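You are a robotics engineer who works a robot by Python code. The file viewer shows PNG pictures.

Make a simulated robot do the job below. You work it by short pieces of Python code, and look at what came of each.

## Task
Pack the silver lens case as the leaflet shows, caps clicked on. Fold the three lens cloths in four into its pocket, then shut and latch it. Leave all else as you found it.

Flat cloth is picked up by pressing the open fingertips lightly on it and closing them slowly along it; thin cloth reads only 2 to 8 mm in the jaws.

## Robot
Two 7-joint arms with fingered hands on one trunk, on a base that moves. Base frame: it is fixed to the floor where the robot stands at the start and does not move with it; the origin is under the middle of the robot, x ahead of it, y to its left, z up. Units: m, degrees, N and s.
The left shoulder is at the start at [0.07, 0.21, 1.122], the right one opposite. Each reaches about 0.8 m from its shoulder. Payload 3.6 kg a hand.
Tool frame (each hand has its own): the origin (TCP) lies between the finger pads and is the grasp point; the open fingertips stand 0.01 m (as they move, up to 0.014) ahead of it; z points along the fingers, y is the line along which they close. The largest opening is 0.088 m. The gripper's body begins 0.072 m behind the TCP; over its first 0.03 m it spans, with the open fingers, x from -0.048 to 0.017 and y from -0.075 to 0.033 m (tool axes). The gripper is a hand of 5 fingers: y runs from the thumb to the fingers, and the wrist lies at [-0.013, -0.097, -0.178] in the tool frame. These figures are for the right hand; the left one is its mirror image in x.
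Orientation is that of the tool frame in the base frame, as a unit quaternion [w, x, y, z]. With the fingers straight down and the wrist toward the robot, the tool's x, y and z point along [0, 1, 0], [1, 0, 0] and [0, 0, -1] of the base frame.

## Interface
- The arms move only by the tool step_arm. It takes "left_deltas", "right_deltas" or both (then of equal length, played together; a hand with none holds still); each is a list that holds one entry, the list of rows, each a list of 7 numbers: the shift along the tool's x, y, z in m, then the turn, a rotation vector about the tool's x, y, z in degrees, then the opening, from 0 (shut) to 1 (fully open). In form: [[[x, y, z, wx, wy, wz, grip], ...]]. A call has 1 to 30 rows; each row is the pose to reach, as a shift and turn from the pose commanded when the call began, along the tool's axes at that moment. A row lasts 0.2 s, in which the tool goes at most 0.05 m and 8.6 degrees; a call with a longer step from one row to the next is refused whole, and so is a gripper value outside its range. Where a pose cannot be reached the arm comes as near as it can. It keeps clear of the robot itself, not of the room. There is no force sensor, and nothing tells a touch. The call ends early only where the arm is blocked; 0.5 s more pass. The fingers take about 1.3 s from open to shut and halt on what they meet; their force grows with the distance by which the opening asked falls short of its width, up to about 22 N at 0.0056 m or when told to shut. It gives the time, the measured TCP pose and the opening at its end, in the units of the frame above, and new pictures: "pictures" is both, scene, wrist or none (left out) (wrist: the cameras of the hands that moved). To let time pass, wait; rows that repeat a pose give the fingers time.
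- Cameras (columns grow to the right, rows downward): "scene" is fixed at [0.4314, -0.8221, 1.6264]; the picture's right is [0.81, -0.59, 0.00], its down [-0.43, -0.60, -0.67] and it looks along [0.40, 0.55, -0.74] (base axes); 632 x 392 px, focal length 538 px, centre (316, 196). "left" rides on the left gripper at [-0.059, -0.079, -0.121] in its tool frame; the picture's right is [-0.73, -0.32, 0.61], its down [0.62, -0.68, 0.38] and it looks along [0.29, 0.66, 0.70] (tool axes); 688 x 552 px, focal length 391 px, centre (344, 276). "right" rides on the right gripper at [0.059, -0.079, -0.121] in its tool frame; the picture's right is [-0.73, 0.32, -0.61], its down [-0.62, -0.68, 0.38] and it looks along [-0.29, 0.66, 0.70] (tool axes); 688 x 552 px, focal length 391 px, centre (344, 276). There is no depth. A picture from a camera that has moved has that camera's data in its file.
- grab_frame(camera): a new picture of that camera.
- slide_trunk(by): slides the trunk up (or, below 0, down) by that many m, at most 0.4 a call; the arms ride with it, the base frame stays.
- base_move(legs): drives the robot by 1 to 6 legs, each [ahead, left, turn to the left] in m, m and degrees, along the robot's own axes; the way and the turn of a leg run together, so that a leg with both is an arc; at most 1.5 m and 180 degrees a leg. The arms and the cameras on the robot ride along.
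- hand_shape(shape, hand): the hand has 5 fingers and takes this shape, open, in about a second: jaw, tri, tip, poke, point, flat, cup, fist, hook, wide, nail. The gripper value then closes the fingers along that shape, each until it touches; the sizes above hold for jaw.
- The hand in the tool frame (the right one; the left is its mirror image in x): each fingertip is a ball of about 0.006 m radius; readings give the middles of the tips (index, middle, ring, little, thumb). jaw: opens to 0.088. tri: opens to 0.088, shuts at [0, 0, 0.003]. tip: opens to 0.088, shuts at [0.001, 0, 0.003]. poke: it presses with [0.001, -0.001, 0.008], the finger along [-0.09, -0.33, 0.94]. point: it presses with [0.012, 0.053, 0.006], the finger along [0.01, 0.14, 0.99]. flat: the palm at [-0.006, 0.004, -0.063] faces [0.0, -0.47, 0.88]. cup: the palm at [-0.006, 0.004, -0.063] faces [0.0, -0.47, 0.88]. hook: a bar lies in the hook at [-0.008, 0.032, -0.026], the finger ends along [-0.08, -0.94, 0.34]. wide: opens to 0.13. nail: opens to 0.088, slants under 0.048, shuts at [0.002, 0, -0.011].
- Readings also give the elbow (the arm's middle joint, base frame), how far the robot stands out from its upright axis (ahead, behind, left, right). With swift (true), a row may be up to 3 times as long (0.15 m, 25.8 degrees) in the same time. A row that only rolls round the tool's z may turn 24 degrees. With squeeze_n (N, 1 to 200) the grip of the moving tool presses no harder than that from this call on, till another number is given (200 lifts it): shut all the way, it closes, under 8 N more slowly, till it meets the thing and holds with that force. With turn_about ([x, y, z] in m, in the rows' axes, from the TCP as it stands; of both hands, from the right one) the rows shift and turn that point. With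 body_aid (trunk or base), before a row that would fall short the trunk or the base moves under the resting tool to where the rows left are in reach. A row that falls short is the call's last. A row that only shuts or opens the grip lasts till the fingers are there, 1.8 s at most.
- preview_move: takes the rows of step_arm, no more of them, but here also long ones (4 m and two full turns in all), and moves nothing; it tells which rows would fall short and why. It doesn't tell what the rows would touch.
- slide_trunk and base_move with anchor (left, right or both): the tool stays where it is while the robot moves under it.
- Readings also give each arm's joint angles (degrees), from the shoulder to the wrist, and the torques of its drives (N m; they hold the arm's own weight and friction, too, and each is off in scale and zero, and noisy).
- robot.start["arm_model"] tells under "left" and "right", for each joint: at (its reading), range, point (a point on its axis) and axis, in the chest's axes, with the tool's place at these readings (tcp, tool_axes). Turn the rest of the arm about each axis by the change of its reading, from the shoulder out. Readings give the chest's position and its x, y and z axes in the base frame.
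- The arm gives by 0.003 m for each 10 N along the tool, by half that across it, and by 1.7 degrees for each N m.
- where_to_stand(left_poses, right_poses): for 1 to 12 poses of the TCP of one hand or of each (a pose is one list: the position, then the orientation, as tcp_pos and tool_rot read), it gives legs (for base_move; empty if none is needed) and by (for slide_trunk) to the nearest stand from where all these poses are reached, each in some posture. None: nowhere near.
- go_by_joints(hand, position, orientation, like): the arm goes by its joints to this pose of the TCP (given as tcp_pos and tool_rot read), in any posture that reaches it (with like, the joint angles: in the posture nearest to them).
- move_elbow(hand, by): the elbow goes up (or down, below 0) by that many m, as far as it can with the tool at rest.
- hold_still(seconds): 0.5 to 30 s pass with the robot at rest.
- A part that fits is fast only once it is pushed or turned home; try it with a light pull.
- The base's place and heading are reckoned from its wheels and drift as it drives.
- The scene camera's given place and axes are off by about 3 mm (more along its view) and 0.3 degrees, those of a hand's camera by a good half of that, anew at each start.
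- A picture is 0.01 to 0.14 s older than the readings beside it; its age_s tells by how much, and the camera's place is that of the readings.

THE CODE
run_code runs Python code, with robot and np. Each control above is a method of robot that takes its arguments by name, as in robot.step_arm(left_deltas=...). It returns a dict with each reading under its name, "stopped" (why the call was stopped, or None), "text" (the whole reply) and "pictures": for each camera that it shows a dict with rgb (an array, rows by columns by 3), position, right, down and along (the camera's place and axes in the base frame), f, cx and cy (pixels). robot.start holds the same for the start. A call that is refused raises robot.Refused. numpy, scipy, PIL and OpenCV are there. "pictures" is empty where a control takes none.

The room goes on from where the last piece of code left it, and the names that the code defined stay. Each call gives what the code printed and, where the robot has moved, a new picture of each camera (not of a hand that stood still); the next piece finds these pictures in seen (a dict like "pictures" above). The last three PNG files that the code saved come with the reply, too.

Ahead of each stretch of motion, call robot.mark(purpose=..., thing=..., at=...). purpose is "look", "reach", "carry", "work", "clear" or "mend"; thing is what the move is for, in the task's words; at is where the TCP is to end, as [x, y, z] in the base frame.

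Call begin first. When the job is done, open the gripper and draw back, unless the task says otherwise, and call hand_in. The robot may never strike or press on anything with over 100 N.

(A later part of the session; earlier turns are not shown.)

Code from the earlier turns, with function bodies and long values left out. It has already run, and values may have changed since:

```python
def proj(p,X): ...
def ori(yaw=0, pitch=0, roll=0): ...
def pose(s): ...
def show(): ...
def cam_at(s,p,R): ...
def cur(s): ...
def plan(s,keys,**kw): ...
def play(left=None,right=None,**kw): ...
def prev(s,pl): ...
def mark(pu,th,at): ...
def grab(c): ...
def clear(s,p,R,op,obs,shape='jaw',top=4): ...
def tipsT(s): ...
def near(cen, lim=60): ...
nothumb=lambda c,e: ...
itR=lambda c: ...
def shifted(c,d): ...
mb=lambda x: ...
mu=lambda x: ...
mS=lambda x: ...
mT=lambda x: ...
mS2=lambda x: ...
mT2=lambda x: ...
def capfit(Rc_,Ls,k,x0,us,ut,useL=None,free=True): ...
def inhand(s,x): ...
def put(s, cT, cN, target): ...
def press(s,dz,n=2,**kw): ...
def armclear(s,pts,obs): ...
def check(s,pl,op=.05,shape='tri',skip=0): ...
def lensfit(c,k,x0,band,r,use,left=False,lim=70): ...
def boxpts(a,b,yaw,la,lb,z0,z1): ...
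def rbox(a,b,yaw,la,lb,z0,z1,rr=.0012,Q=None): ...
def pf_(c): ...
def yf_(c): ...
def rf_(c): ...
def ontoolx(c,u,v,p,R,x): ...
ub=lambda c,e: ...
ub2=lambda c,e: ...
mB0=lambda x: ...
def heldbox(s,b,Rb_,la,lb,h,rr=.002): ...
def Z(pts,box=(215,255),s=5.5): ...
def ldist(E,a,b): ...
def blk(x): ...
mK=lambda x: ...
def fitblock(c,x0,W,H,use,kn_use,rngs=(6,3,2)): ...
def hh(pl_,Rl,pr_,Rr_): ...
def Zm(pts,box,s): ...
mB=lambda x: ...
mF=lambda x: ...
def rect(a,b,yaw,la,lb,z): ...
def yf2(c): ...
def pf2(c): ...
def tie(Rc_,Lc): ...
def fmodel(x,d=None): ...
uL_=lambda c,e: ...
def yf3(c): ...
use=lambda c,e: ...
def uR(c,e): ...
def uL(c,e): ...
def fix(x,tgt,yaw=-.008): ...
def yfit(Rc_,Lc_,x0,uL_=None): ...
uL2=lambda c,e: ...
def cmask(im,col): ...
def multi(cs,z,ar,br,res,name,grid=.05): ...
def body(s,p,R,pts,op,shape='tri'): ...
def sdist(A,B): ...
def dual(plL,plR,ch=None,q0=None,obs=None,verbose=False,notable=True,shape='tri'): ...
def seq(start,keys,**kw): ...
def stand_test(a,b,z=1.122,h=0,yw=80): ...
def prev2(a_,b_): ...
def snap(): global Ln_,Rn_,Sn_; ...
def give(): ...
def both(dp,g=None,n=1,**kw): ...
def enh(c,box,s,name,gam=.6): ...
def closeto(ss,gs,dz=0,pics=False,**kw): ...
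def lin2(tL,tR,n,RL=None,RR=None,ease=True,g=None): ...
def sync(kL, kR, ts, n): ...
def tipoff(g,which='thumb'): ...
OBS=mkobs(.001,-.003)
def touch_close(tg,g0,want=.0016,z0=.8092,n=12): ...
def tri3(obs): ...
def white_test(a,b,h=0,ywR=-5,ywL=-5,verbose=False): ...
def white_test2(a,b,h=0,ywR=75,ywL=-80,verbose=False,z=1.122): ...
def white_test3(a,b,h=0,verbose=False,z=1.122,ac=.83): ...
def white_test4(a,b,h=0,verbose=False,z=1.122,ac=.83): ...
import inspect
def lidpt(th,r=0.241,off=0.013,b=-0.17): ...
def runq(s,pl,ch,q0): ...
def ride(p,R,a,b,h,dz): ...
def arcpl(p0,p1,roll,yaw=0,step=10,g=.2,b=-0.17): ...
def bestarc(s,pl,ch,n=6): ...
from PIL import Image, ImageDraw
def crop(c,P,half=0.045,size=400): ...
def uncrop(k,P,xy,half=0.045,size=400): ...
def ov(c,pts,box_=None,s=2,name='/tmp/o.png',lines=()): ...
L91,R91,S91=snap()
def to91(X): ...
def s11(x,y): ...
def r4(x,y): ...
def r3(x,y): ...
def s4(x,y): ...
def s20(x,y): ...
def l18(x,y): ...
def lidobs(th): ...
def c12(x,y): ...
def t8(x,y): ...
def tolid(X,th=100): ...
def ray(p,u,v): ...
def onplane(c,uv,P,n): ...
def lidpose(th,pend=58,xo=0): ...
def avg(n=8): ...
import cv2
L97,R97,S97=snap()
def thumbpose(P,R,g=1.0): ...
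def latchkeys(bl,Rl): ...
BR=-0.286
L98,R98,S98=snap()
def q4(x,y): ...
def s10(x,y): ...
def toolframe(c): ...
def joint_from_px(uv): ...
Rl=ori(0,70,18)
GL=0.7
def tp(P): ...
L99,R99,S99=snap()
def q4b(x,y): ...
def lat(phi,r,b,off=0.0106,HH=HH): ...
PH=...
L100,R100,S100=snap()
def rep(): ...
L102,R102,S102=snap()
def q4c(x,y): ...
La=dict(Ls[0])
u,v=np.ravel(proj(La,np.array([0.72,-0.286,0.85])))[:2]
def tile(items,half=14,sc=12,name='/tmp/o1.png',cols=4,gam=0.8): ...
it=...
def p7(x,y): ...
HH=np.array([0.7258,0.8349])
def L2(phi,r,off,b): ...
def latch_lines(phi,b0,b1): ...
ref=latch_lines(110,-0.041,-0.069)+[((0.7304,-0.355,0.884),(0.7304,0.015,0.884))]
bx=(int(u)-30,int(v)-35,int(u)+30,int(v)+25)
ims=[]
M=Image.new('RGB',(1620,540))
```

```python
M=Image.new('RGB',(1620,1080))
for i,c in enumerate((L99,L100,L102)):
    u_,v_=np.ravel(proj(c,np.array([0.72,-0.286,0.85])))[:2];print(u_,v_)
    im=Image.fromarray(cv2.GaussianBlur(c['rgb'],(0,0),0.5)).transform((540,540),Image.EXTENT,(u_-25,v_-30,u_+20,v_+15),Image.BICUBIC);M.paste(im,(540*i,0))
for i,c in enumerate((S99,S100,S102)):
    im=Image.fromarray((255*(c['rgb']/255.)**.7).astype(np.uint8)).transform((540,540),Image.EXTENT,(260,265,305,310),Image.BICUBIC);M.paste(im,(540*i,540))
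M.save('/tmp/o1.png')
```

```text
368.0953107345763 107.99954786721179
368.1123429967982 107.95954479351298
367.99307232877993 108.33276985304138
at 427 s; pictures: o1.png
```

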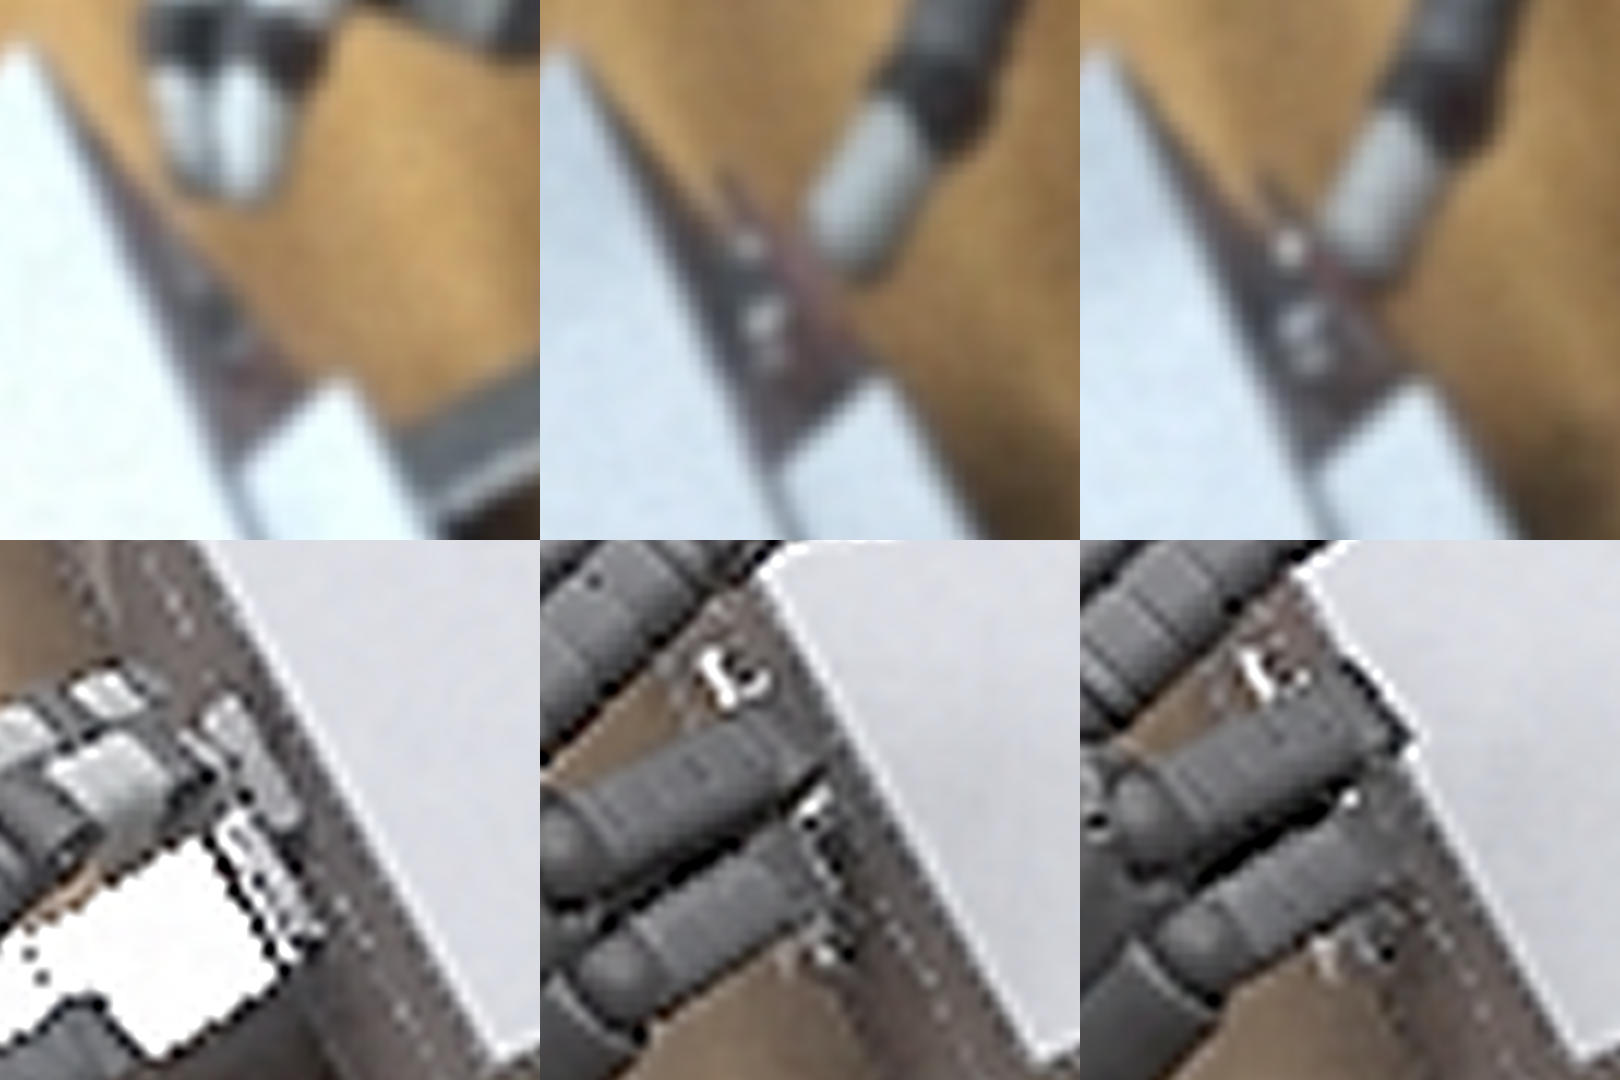

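```python
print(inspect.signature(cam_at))
pts=[L2(0,.0445,.0042,-0.2705),L2(0,.033,-.003,-0.273),(0.7253,-0.2724,0.8647),L2(0,0,0,-0.269)]
pc,Rc=pose('right')
def camat(p,R):
    c=dict(R102);T=R@Rc.T;c['position']=p+T@(np.array(R102['position'])-pc)
    for k in ('right','down','along'): c[k]=T@np.array(R102[k])
    return c
for P in ((0.69,-0.20,0.85),(0.69,-0.19,0.86),(0.685,-0.18,0.855),(0.68,-0.19,0.85),(0.68,-0.175,0.85),(0.675,-0.17,0.845)):
    for roll in (18,10):
        Rr=ori(0,70,roll);c=camat(thumbpose(P,Rr,GL),Rr);d=np.array(pts[1])-c['position']
        print(P,roll,[np.ravel(proj(c,np.array(x)))[:2].round(0) for x in pts],np.degrees(np.arctan2(-d[1],d[0])).round(0),np.linalg.norm(d).round(3))
```

```text
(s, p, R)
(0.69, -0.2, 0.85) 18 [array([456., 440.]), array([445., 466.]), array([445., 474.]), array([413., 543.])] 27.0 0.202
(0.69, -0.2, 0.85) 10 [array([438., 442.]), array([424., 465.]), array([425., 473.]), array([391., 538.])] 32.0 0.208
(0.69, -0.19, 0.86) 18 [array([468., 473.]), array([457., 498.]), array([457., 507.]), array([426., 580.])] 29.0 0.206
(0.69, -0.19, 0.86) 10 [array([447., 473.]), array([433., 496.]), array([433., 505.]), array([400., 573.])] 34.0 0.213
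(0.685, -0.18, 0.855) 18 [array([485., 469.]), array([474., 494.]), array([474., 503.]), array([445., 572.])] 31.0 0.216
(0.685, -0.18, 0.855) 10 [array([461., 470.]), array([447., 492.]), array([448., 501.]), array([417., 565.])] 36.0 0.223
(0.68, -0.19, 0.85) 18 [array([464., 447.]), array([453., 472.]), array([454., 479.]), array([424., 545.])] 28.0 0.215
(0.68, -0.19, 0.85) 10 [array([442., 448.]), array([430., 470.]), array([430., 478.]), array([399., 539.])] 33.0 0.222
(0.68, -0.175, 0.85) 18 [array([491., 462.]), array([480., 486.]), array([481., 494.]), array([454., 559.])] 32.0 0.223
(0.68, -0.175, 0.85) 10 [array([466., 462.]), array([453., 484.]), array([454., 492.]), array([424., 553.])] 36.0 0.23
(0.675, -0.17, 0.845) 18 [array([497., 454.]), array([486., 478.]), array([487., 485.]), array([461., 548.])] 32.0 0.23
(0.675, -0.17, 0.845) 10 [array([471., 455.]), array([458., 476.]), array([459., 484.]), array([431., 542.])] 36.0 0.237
at 427 s; pictures: none, as the robot has not moved
```

```python
pl=plan('right',[tp((0.697,BR+.003,0.865)),tp((0.685,-0.18,0.853))],v=0.03,w=6,blend=0.012)
print([clear('right',p_,R_,g_*.088,OBS,'tri',1)[0] for p_,R_,g_ in pl])
BL=-0.055
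mark('reach','left latch of the lens case',tp((0.684,BL,0.809))[0])
play(right=pl)
Rs=[grab('right') for _ in range(6)];R103=dict(Rs[0]);R103['rgb']=np.mean([s['rgb'] for s in Rs],0).astype(np.uint8)
S103=avg()
enh(R103,(410,440,540,552),9,'/tmp/o1.png',gam=0.7)
ov(R103,[],(410,440,540,552),9,'/tmp/o2.png',lines=[(L2(f,-.003,.0053,-0.2705),L2(f,.0445,.0053,-0.2705)) for f in (0,7)]+[((0.7253,-0.2724,0.8647),(0.7304,-0.2724,0.8647))])
enh(S103,(255,262,310,317),16,'/tmp/o3.png',gam=0.7)
```

```text
[(0.0196, 'thumb', 'case'), (0.0277, 'thumb', 'case'), (0.0307, 'thumb', 'case'), (0.0239, 'thumb', 'tab'), (0.0268, 'thumb', 'tab'), (0.0284, 'thumb', 'tab')]
at 429 s; pictures: scene, right, o1.png, o2.png, o3.png
```

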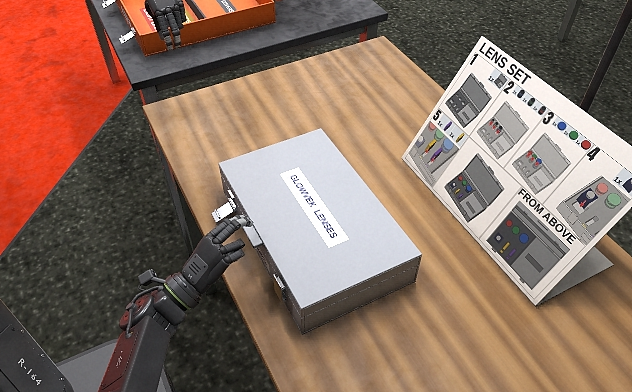

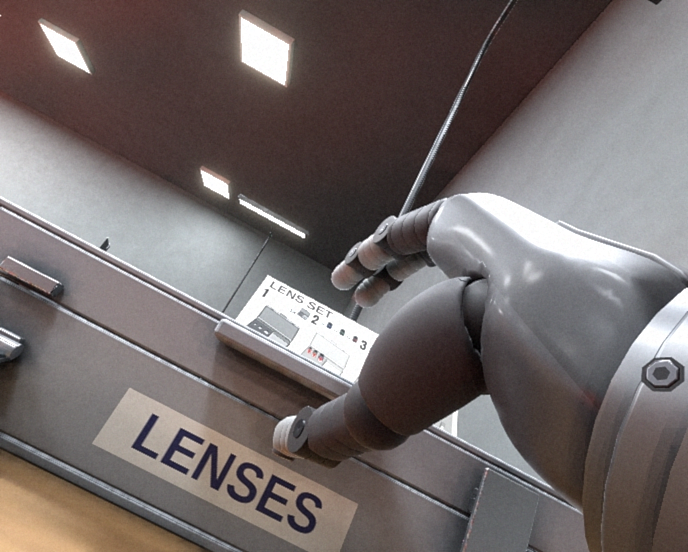

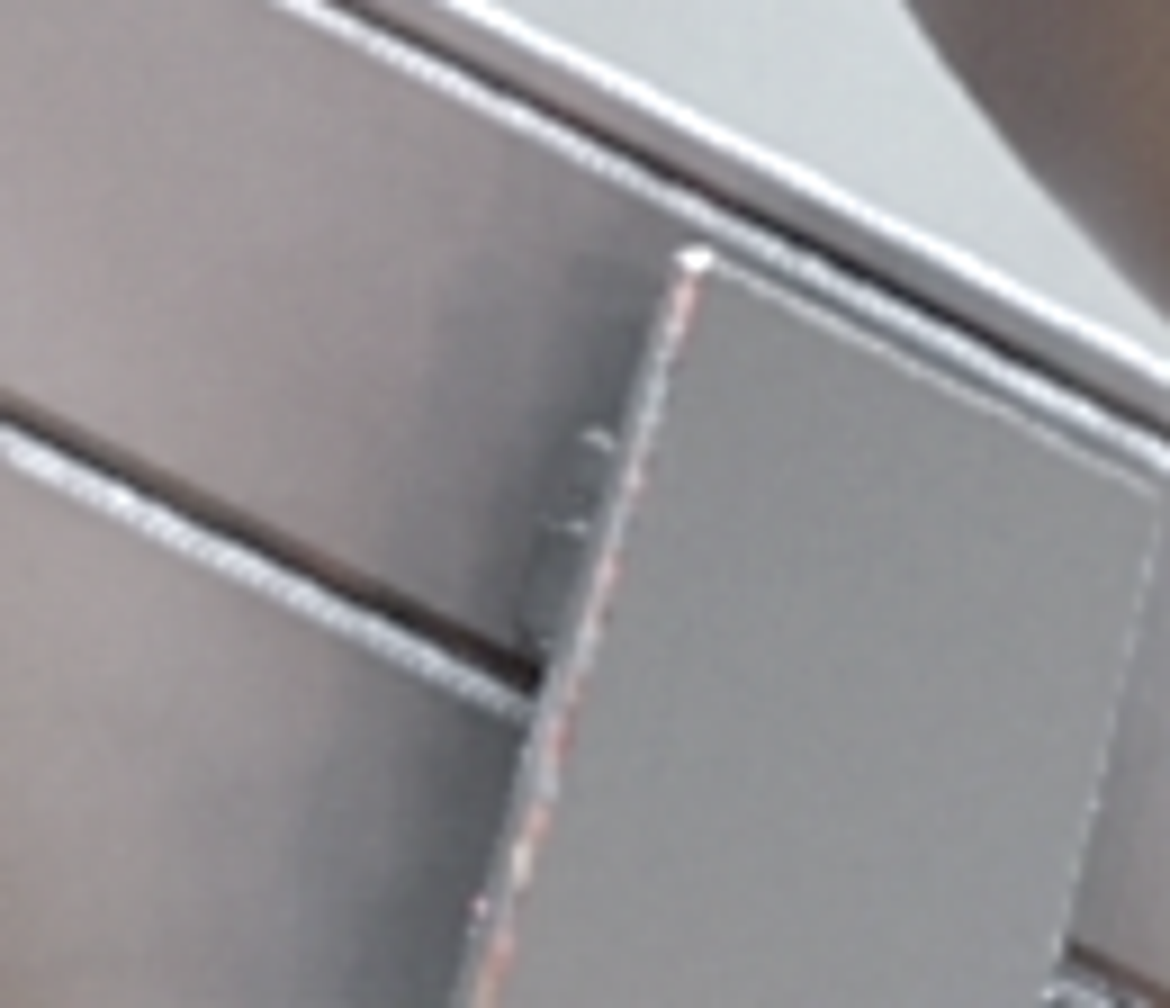

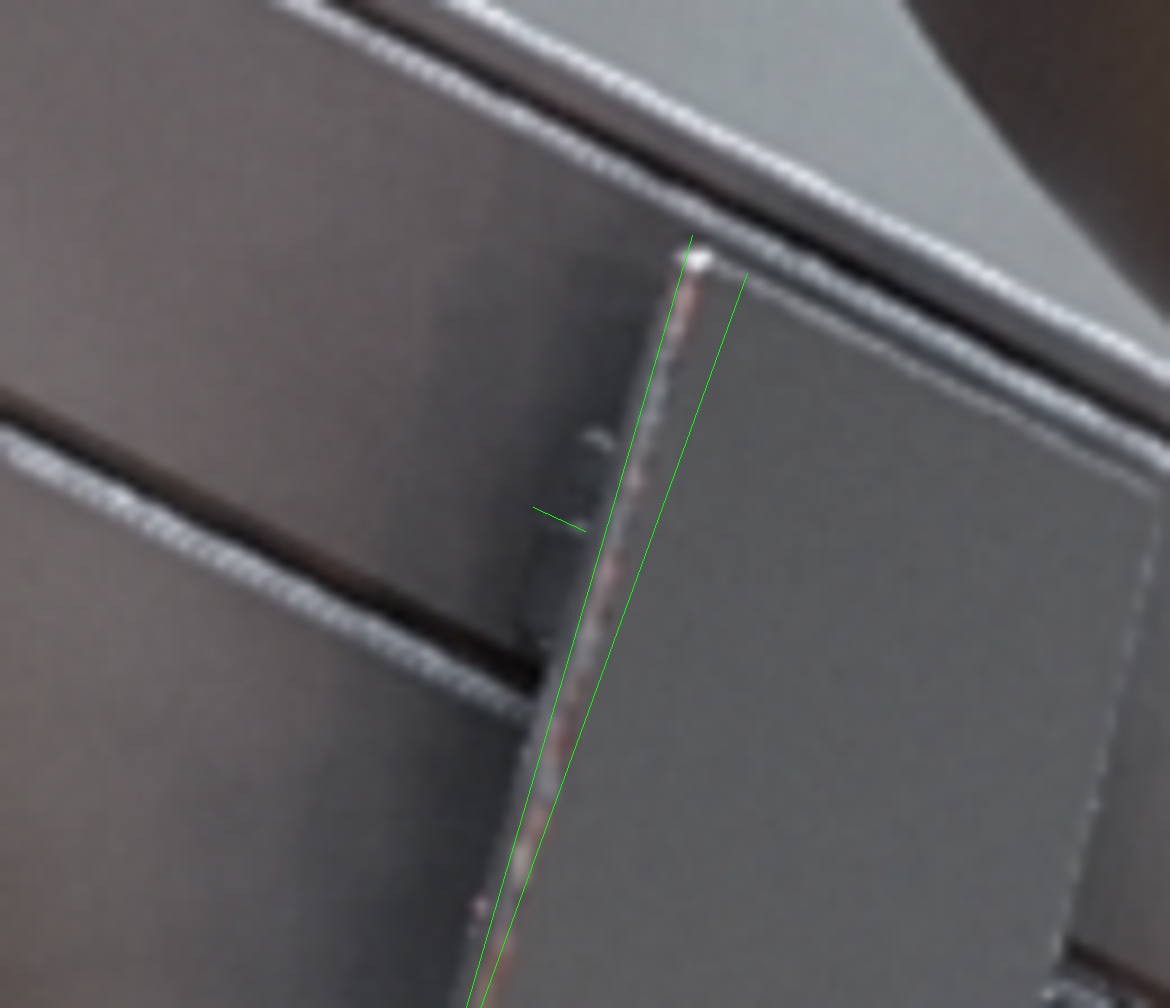

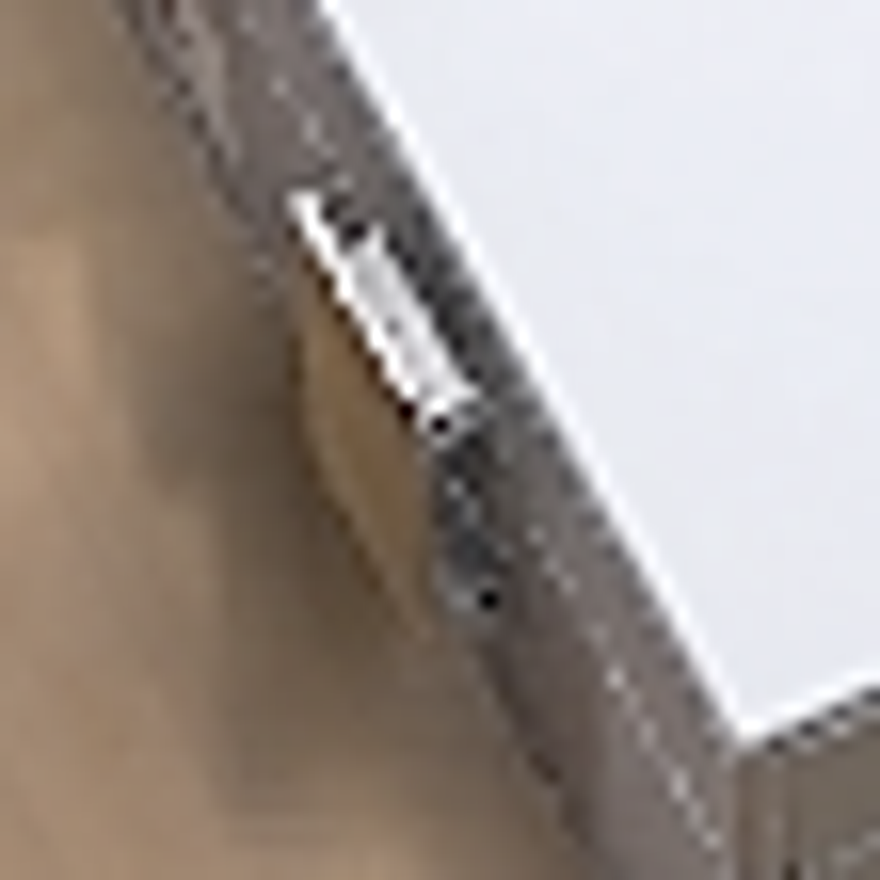

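```python
pl=plan('right',[tp((0.666,-0.105,0.828)),tp((0.667,BL-0.008,0.8135))],v=0.028,w=6,blend=0.015)
pl+=[tp((0.672,BL-0.003,0.811)),tp((0.677,BL-0.001,0.8095)),tp((0.681,BL+.001,0.809)),tp((0.6835,BL+0.001,0.809))]
HH0=np.array([0.7232,0.8335])
arcL=[tp(lat(f,r,BL+0.001,HH=HH0)) for f,r in PH]+[tp((0.709,BL+.001,0.8655)),tp((0.7115,BL+.001,0.8665)),tp((0.7135,BL+.001,0.867))]
print([clear('right',p_,R_,g_*.088,OBS,'tri',2) for p_,R_,g_ in (pl+arcL)[::4]])
t=prev('right',pl+arcL);print(t[:200])
if 'every row' in t:
    play(right=pl)
rep();show()
L104,R104,S104=snap()
enh(R104,(130,300,430,522),4,'/tmp/o1.png',gam=0.8)
```

```text
[[(0.0272, 'fingers', 'tab'), (0.0304, 'fingers', 'case')], [(0.0099, 'thumb', 'table'), (0.0277, 'fingers', 'case')], [(0.002, 'thumb', 'table'), (0.0135, 'fingers', 'case')], [(0.0094, 'fingers', 'case'), (0.0126, 'thumb', 'table')], [(0.0271, 'fingers', 'case'), (0.0315, 'thumb', 'case')], [(0.0163, 'thumb', 'case'), (0.019, 'thumb', 'caseF')]]
every row is in reach
right fingertips at the last pose, as now bent (base frame): [[0.724, -0.153, 0.937], [0.725, -0.167, 0.935], [0.667, -0.188, 0.909], [0.663, -0.197, 0.909], [0.699, -0.158, 0.86
cmd thumb [ 0.6835 -0.054   0.809 ] thumb [ 0.6834 -0.0543  0.808 ] tip [0.0001, -0.0375, 0.0021] give [-0.0003 -0.0005 -0.0002] torques [ 6.7 -0.6  3.1  4.4 -0.5 -0.4 -0.1]
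left [0.7329 0.2683 1.0191] ypr [-83.6   8.1  -0.1] open 0.0432 tri q [78.8, 72.8, -82.0, 85.8, 130.8, -74.5, -78.4] elb [0.44  0.423 1.2  ]
right [ 0.6944 -0.055   0.8439] ypr [ 0.2 70.  17.9] open 0.0612 tri q [14.8, 21.9, -77.6, 87.1, -100.6, -66.4, 128.5] elb [ 0.408 -0.37   0.935]
base [ 0.2526 -0.0764  0.15  ] chest z 1.2189 t 431.5 stopped None
at 432 s; pictures: scene, right, o1.png
```

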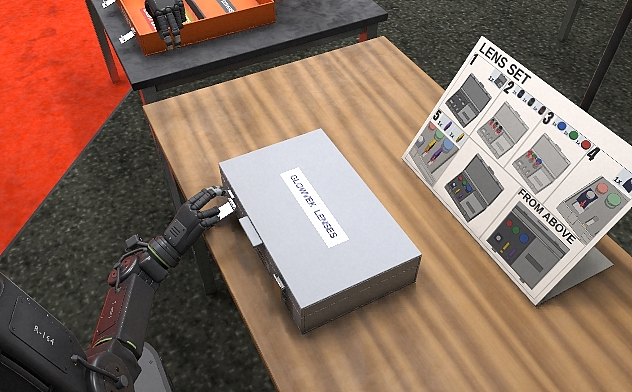

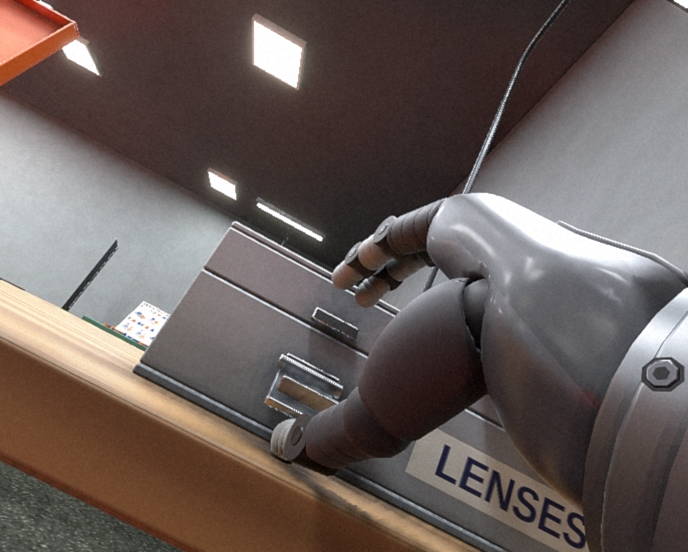

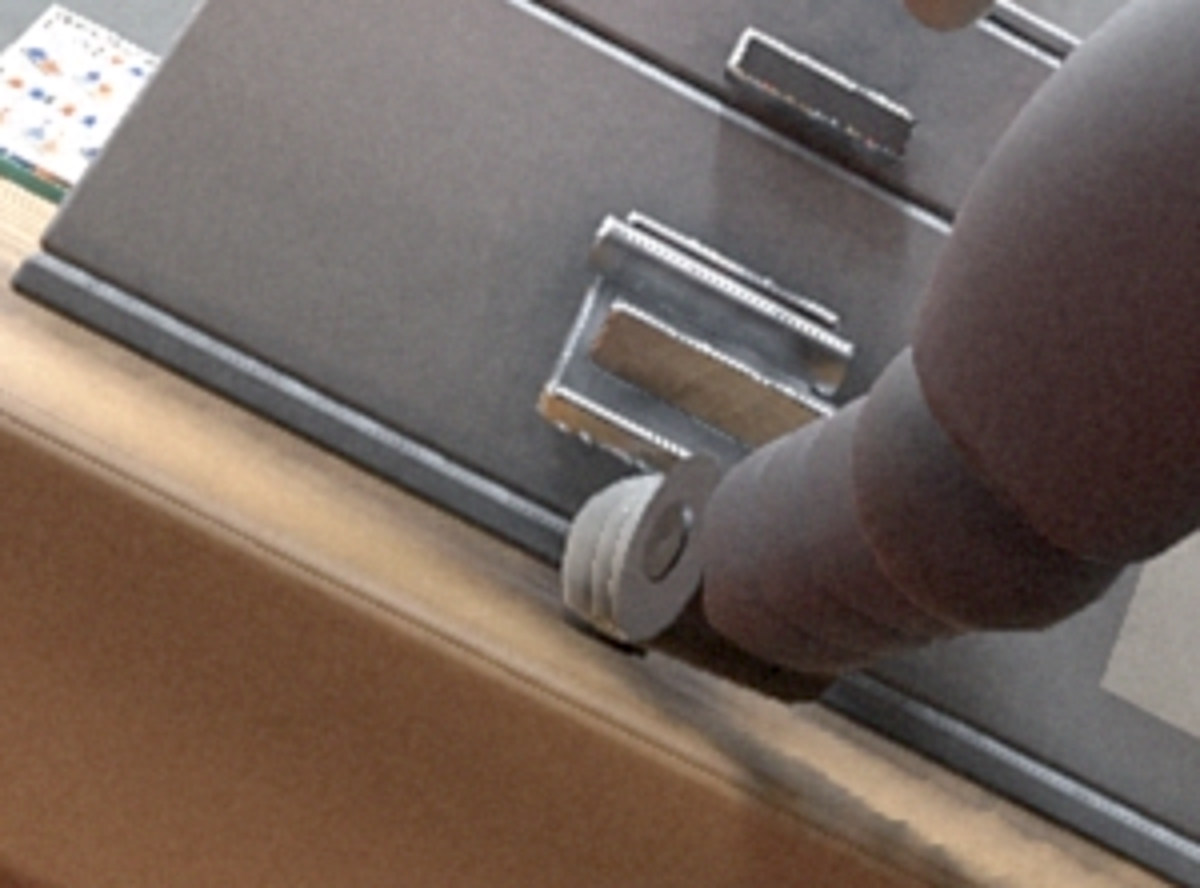

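```python
mark('work','left latch of the lens case',arcL[-1][0])
play(right=arcL+[tp((0.7145,BL+.001,0.867))])
rep()
L105,R105,S105=snap()
enh(R105,(150,330,450,552),4,'/tmp/o1.png',gam=0.8)
Ls=[grab('left') for _ in range(6)];La=dict(Ls[0]);La['rgb']=np.mean([s['rgb'] for s in Ls],0).astype(np.uint8)
ov(La,[],(int(u)-70,int(v)-60,int(u)+110,int(v)+110),6,'/tmp/o2.png')
```

```text
cmd thumb [ 0.7145 -0.054   0.867 ] thumb [ 0.7106 -0.0537  0.8663] tip [0.0013, -0.0387, 0.0013] give [-0.0024 -0.0007  0.0008] torques [ 7.9  0.9  4.8  3.6 -0.4 -0.4 -0.1]
at 435 s; pictures: scene, right, o1.png, o2.png
```

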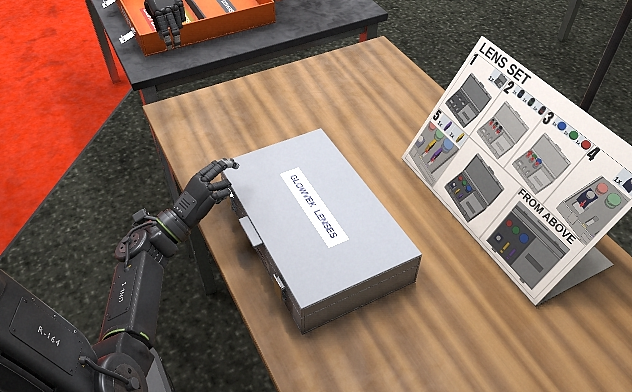

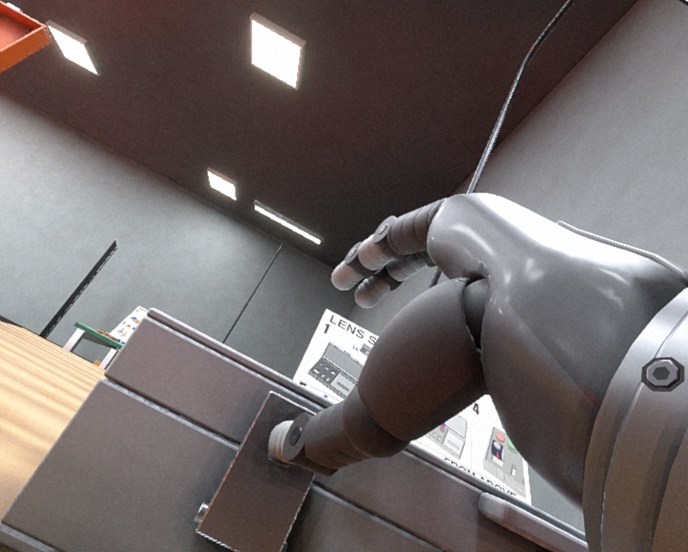

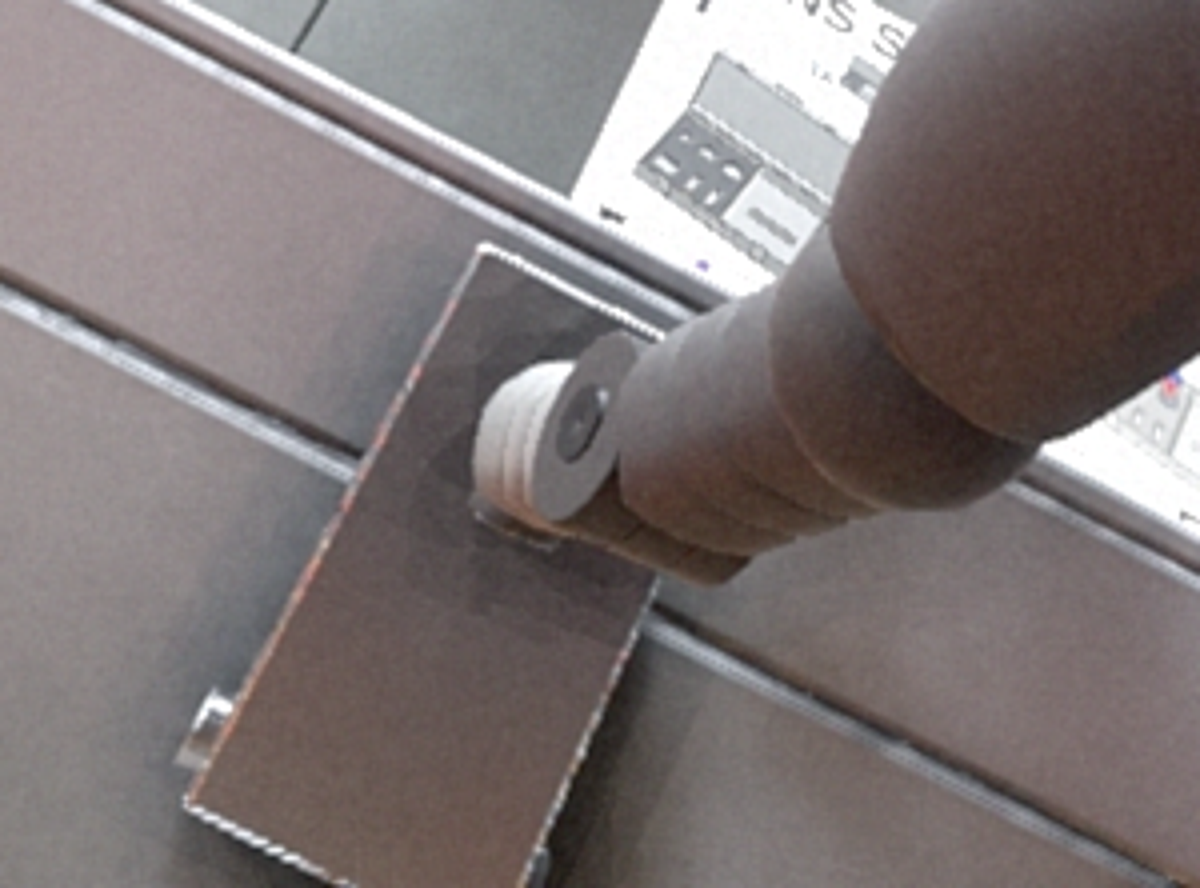

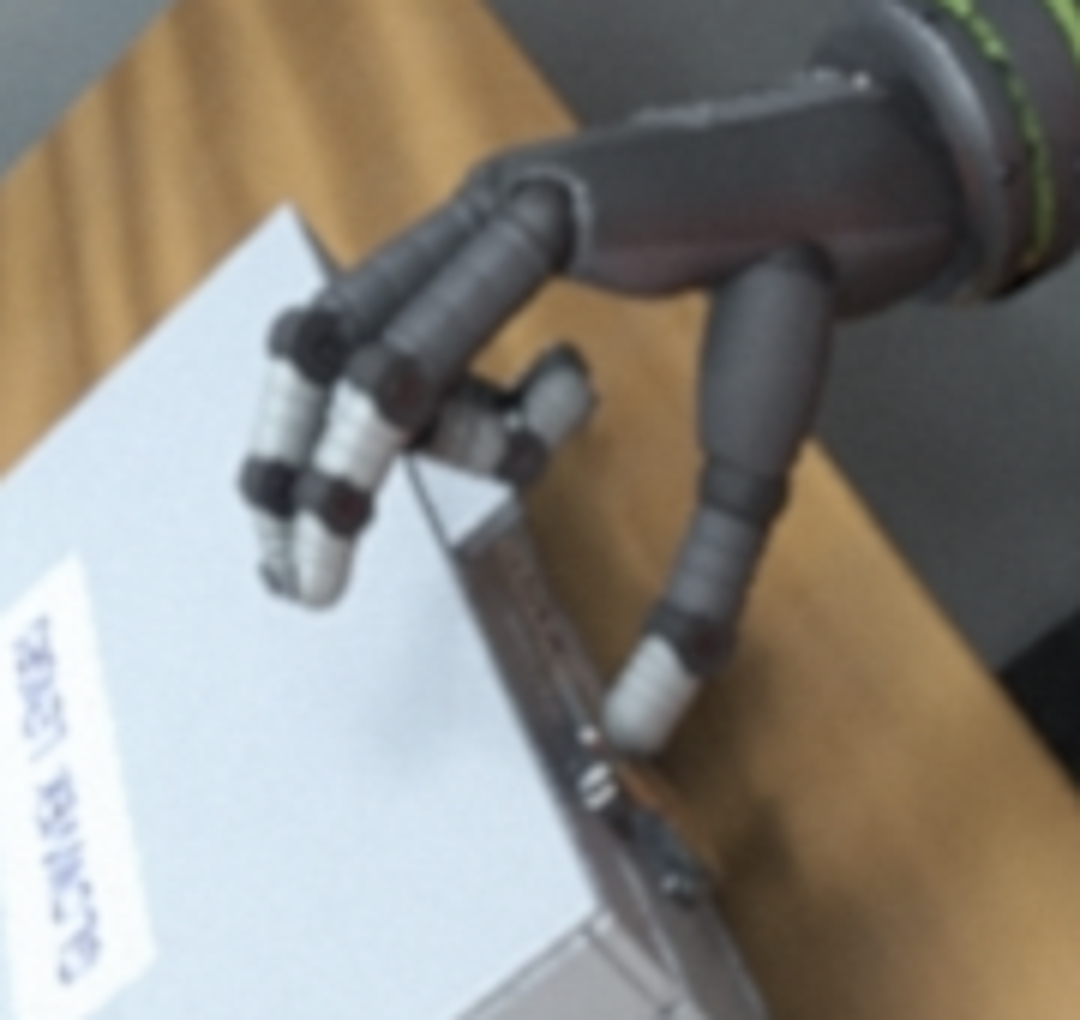

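```python
p,R=cur('right')
pr=plan('right',[(p+[-0.03,-0.004,0.004],Rl,0.85),((0.625,-0.14,0.96),ori(0,68,18),1.0)],v=0.03,w=6,blend=0.02)
pl_,Rl_=cur('left');n=len(pr)
plft=[(pl_+np.array([-0.06,0,0.0])*(i+1)/n,Rl_,0.5+0.5*(i+1)/n) for i in range(n)]
t=prev2(plft,pr);dual(plft,pr)
if 'fall short' not in t:
    mark('clear','silver lens case',(0.625,-0.14,0.96))
    play(left=plft,right=pr)
show()
S106=avg();L106,R106,_=snap()
enh(S106,(200,120,440,350),5,'/tmp/o1.png',gam=0.75)
```

```text
every row is in reach
left fingertips at the last pose, as now bent (base frame): [[0.695, 0.141, 1.02], [0.71, 0.14, 1.02], [0.726, 0.181, 1.065], [0.736, 0.182, 1.069], [0.705, 0.196, 1.012]]
right fingertips at the last pose, as now bent (base frame): [[0.614, -0.224, 0.994], [0.615, -0.238, 0.992], [0.556, -0.258, 0.968], [0.553, -0.268, 0.968], [0.585, -0.226, 0.923]]
  {'l err': (-0.0001, 0), 'l marg': (7.0, 0), 'l hand': (0.241, 'case', 6), 'l arm': (0.324, 'orange', 0), 'l chest': (0.299, 0), 'r err': (-0.0002, 6), 'r marg': (15.5, 6), 'r hand': (0.022, 'case', 0), 'r arm': (0.098, 'table', 0), 'r chest': (0.153, 6), 'hh': (0.278, 0), 'aa': (0.301, 0)}
  end q [ 77.  83. -83. 100. 131. -71. -77.] [0.38 0.44 1.21] [  7.  47. -75. 128. -92. -65. 112.] [ 0.36 -0.48  0.99]
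left [0.6726 0.268  1.0195] ypr [-83.6   8.    0. ] open 0.0832 tri q [76.0, 83.8, -81.3, 100.1, 131.4, -70.7, -77.2] elb [0.384 0.441 1.209]
right [ 0.6243 -0.1412  0.9602] ypr [ 0.2 68.1 17.7] open 0.0856 tri q [7.2, 46.8, -75.1, 127.9, -92.7, -66.0, 111.4] elb [ 0.363 -0.486  0.992]
base [ 0.2526 -0.0764  0.15  ] chest z 1.2192 t 437.0 stopped None
at 437 s; pictures: scene, right, left, o1.png
```

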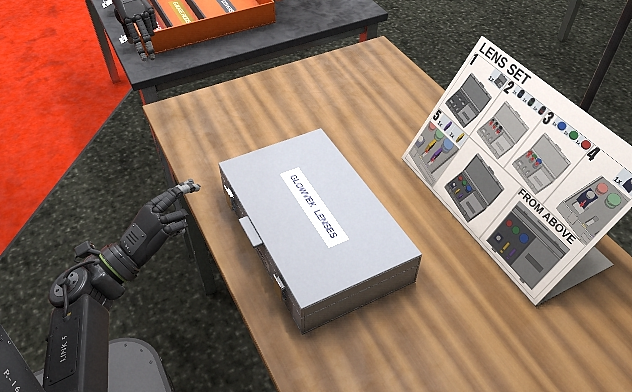

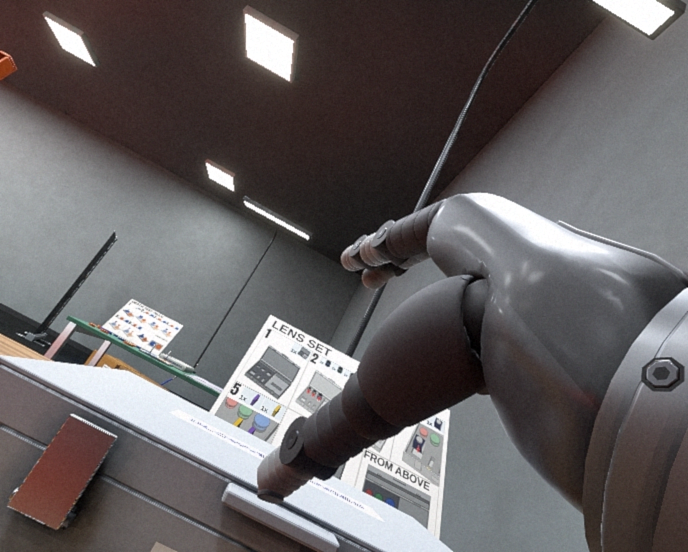

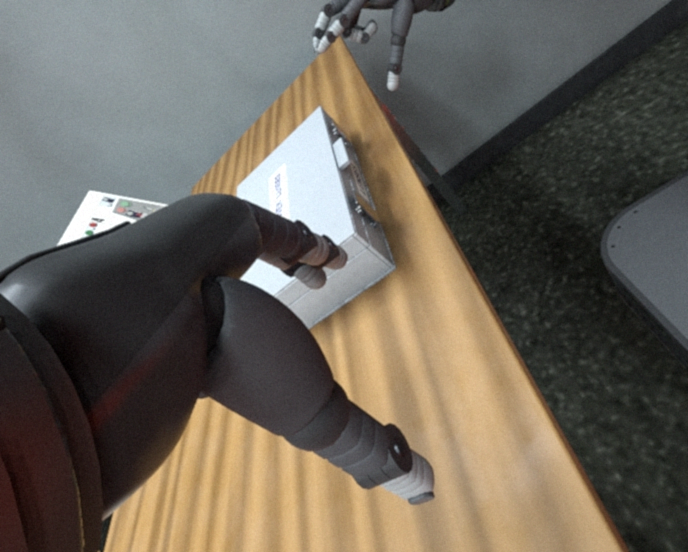

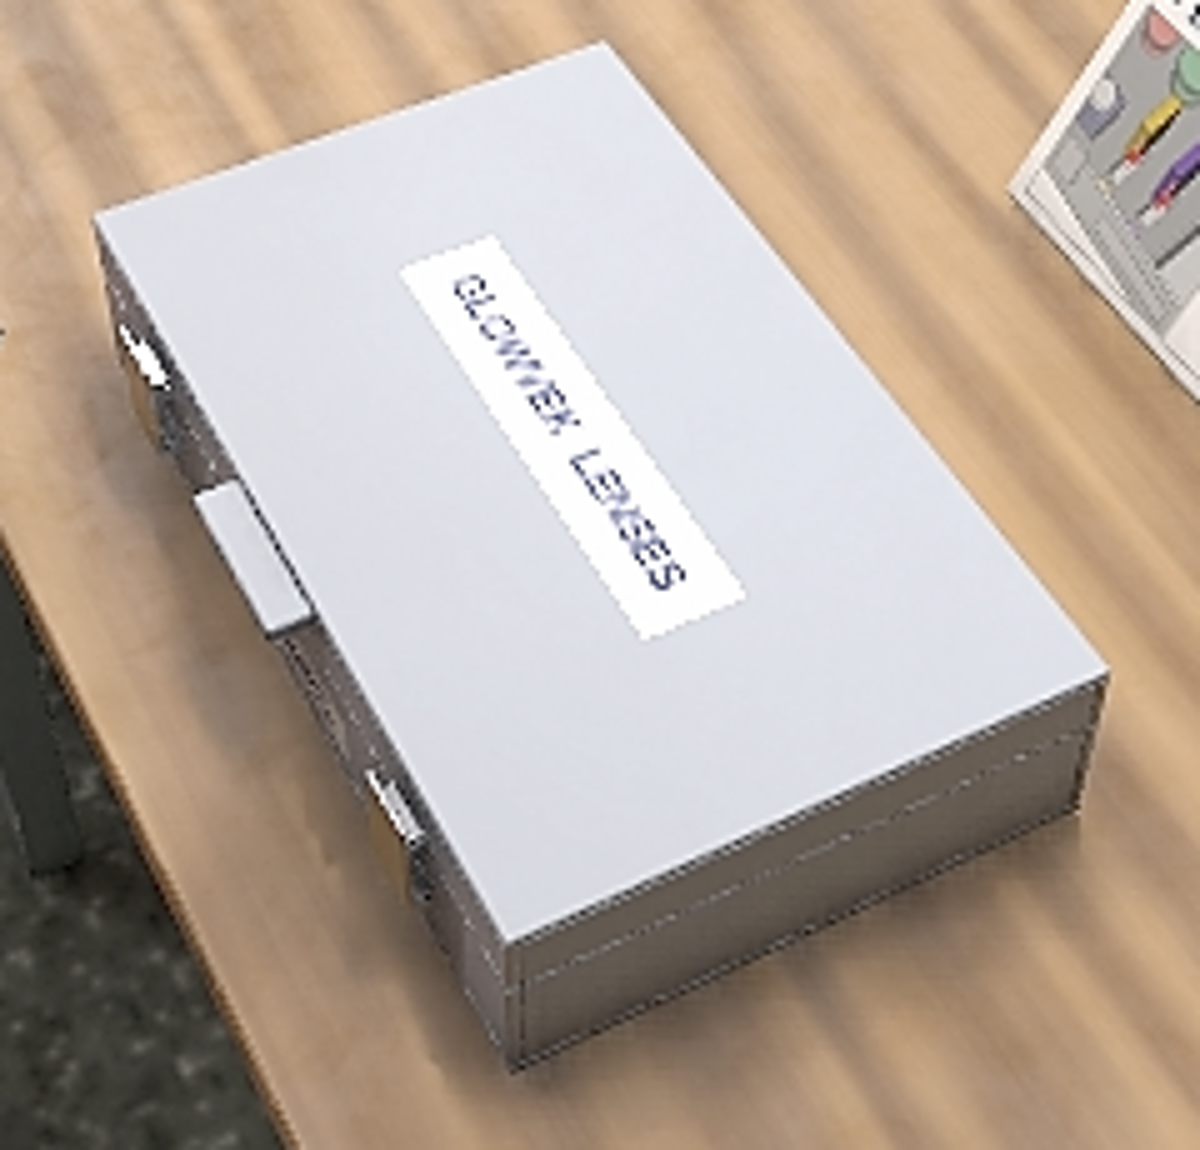

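```python
s0=robot.start['pictures']['scene']['rgb']
M=Image.new('RGB',(1264,1568));M.paste(Image.fromarray(s0).resize((1264,784),Image.BICUBIC),(0,0));M.paste(Image.fromarray(S106['rgb']).resize((1264,784),Image.BICUBIC),(0,784));M.save('/tmp/o1.png')
```

```text
at 437 s; pictures: o1.png
```

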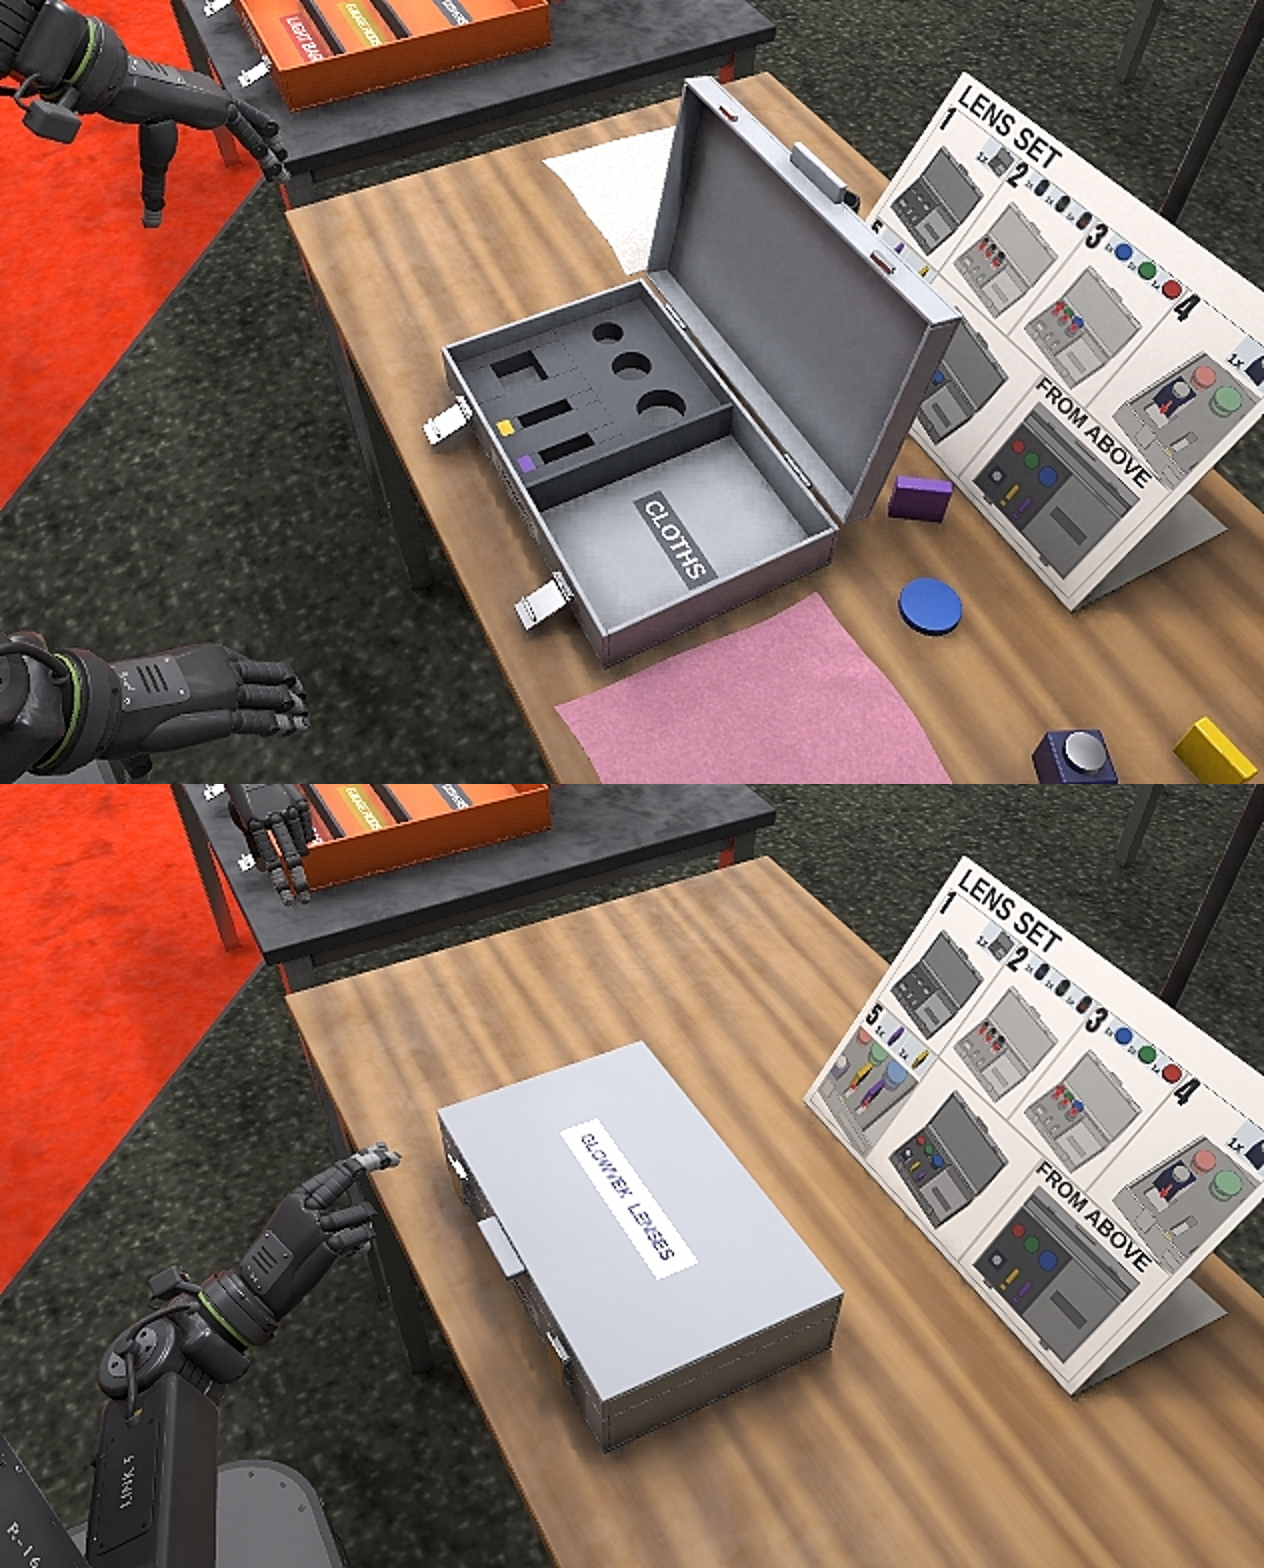

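Request:
hand_in()

```text
Handed in.
```

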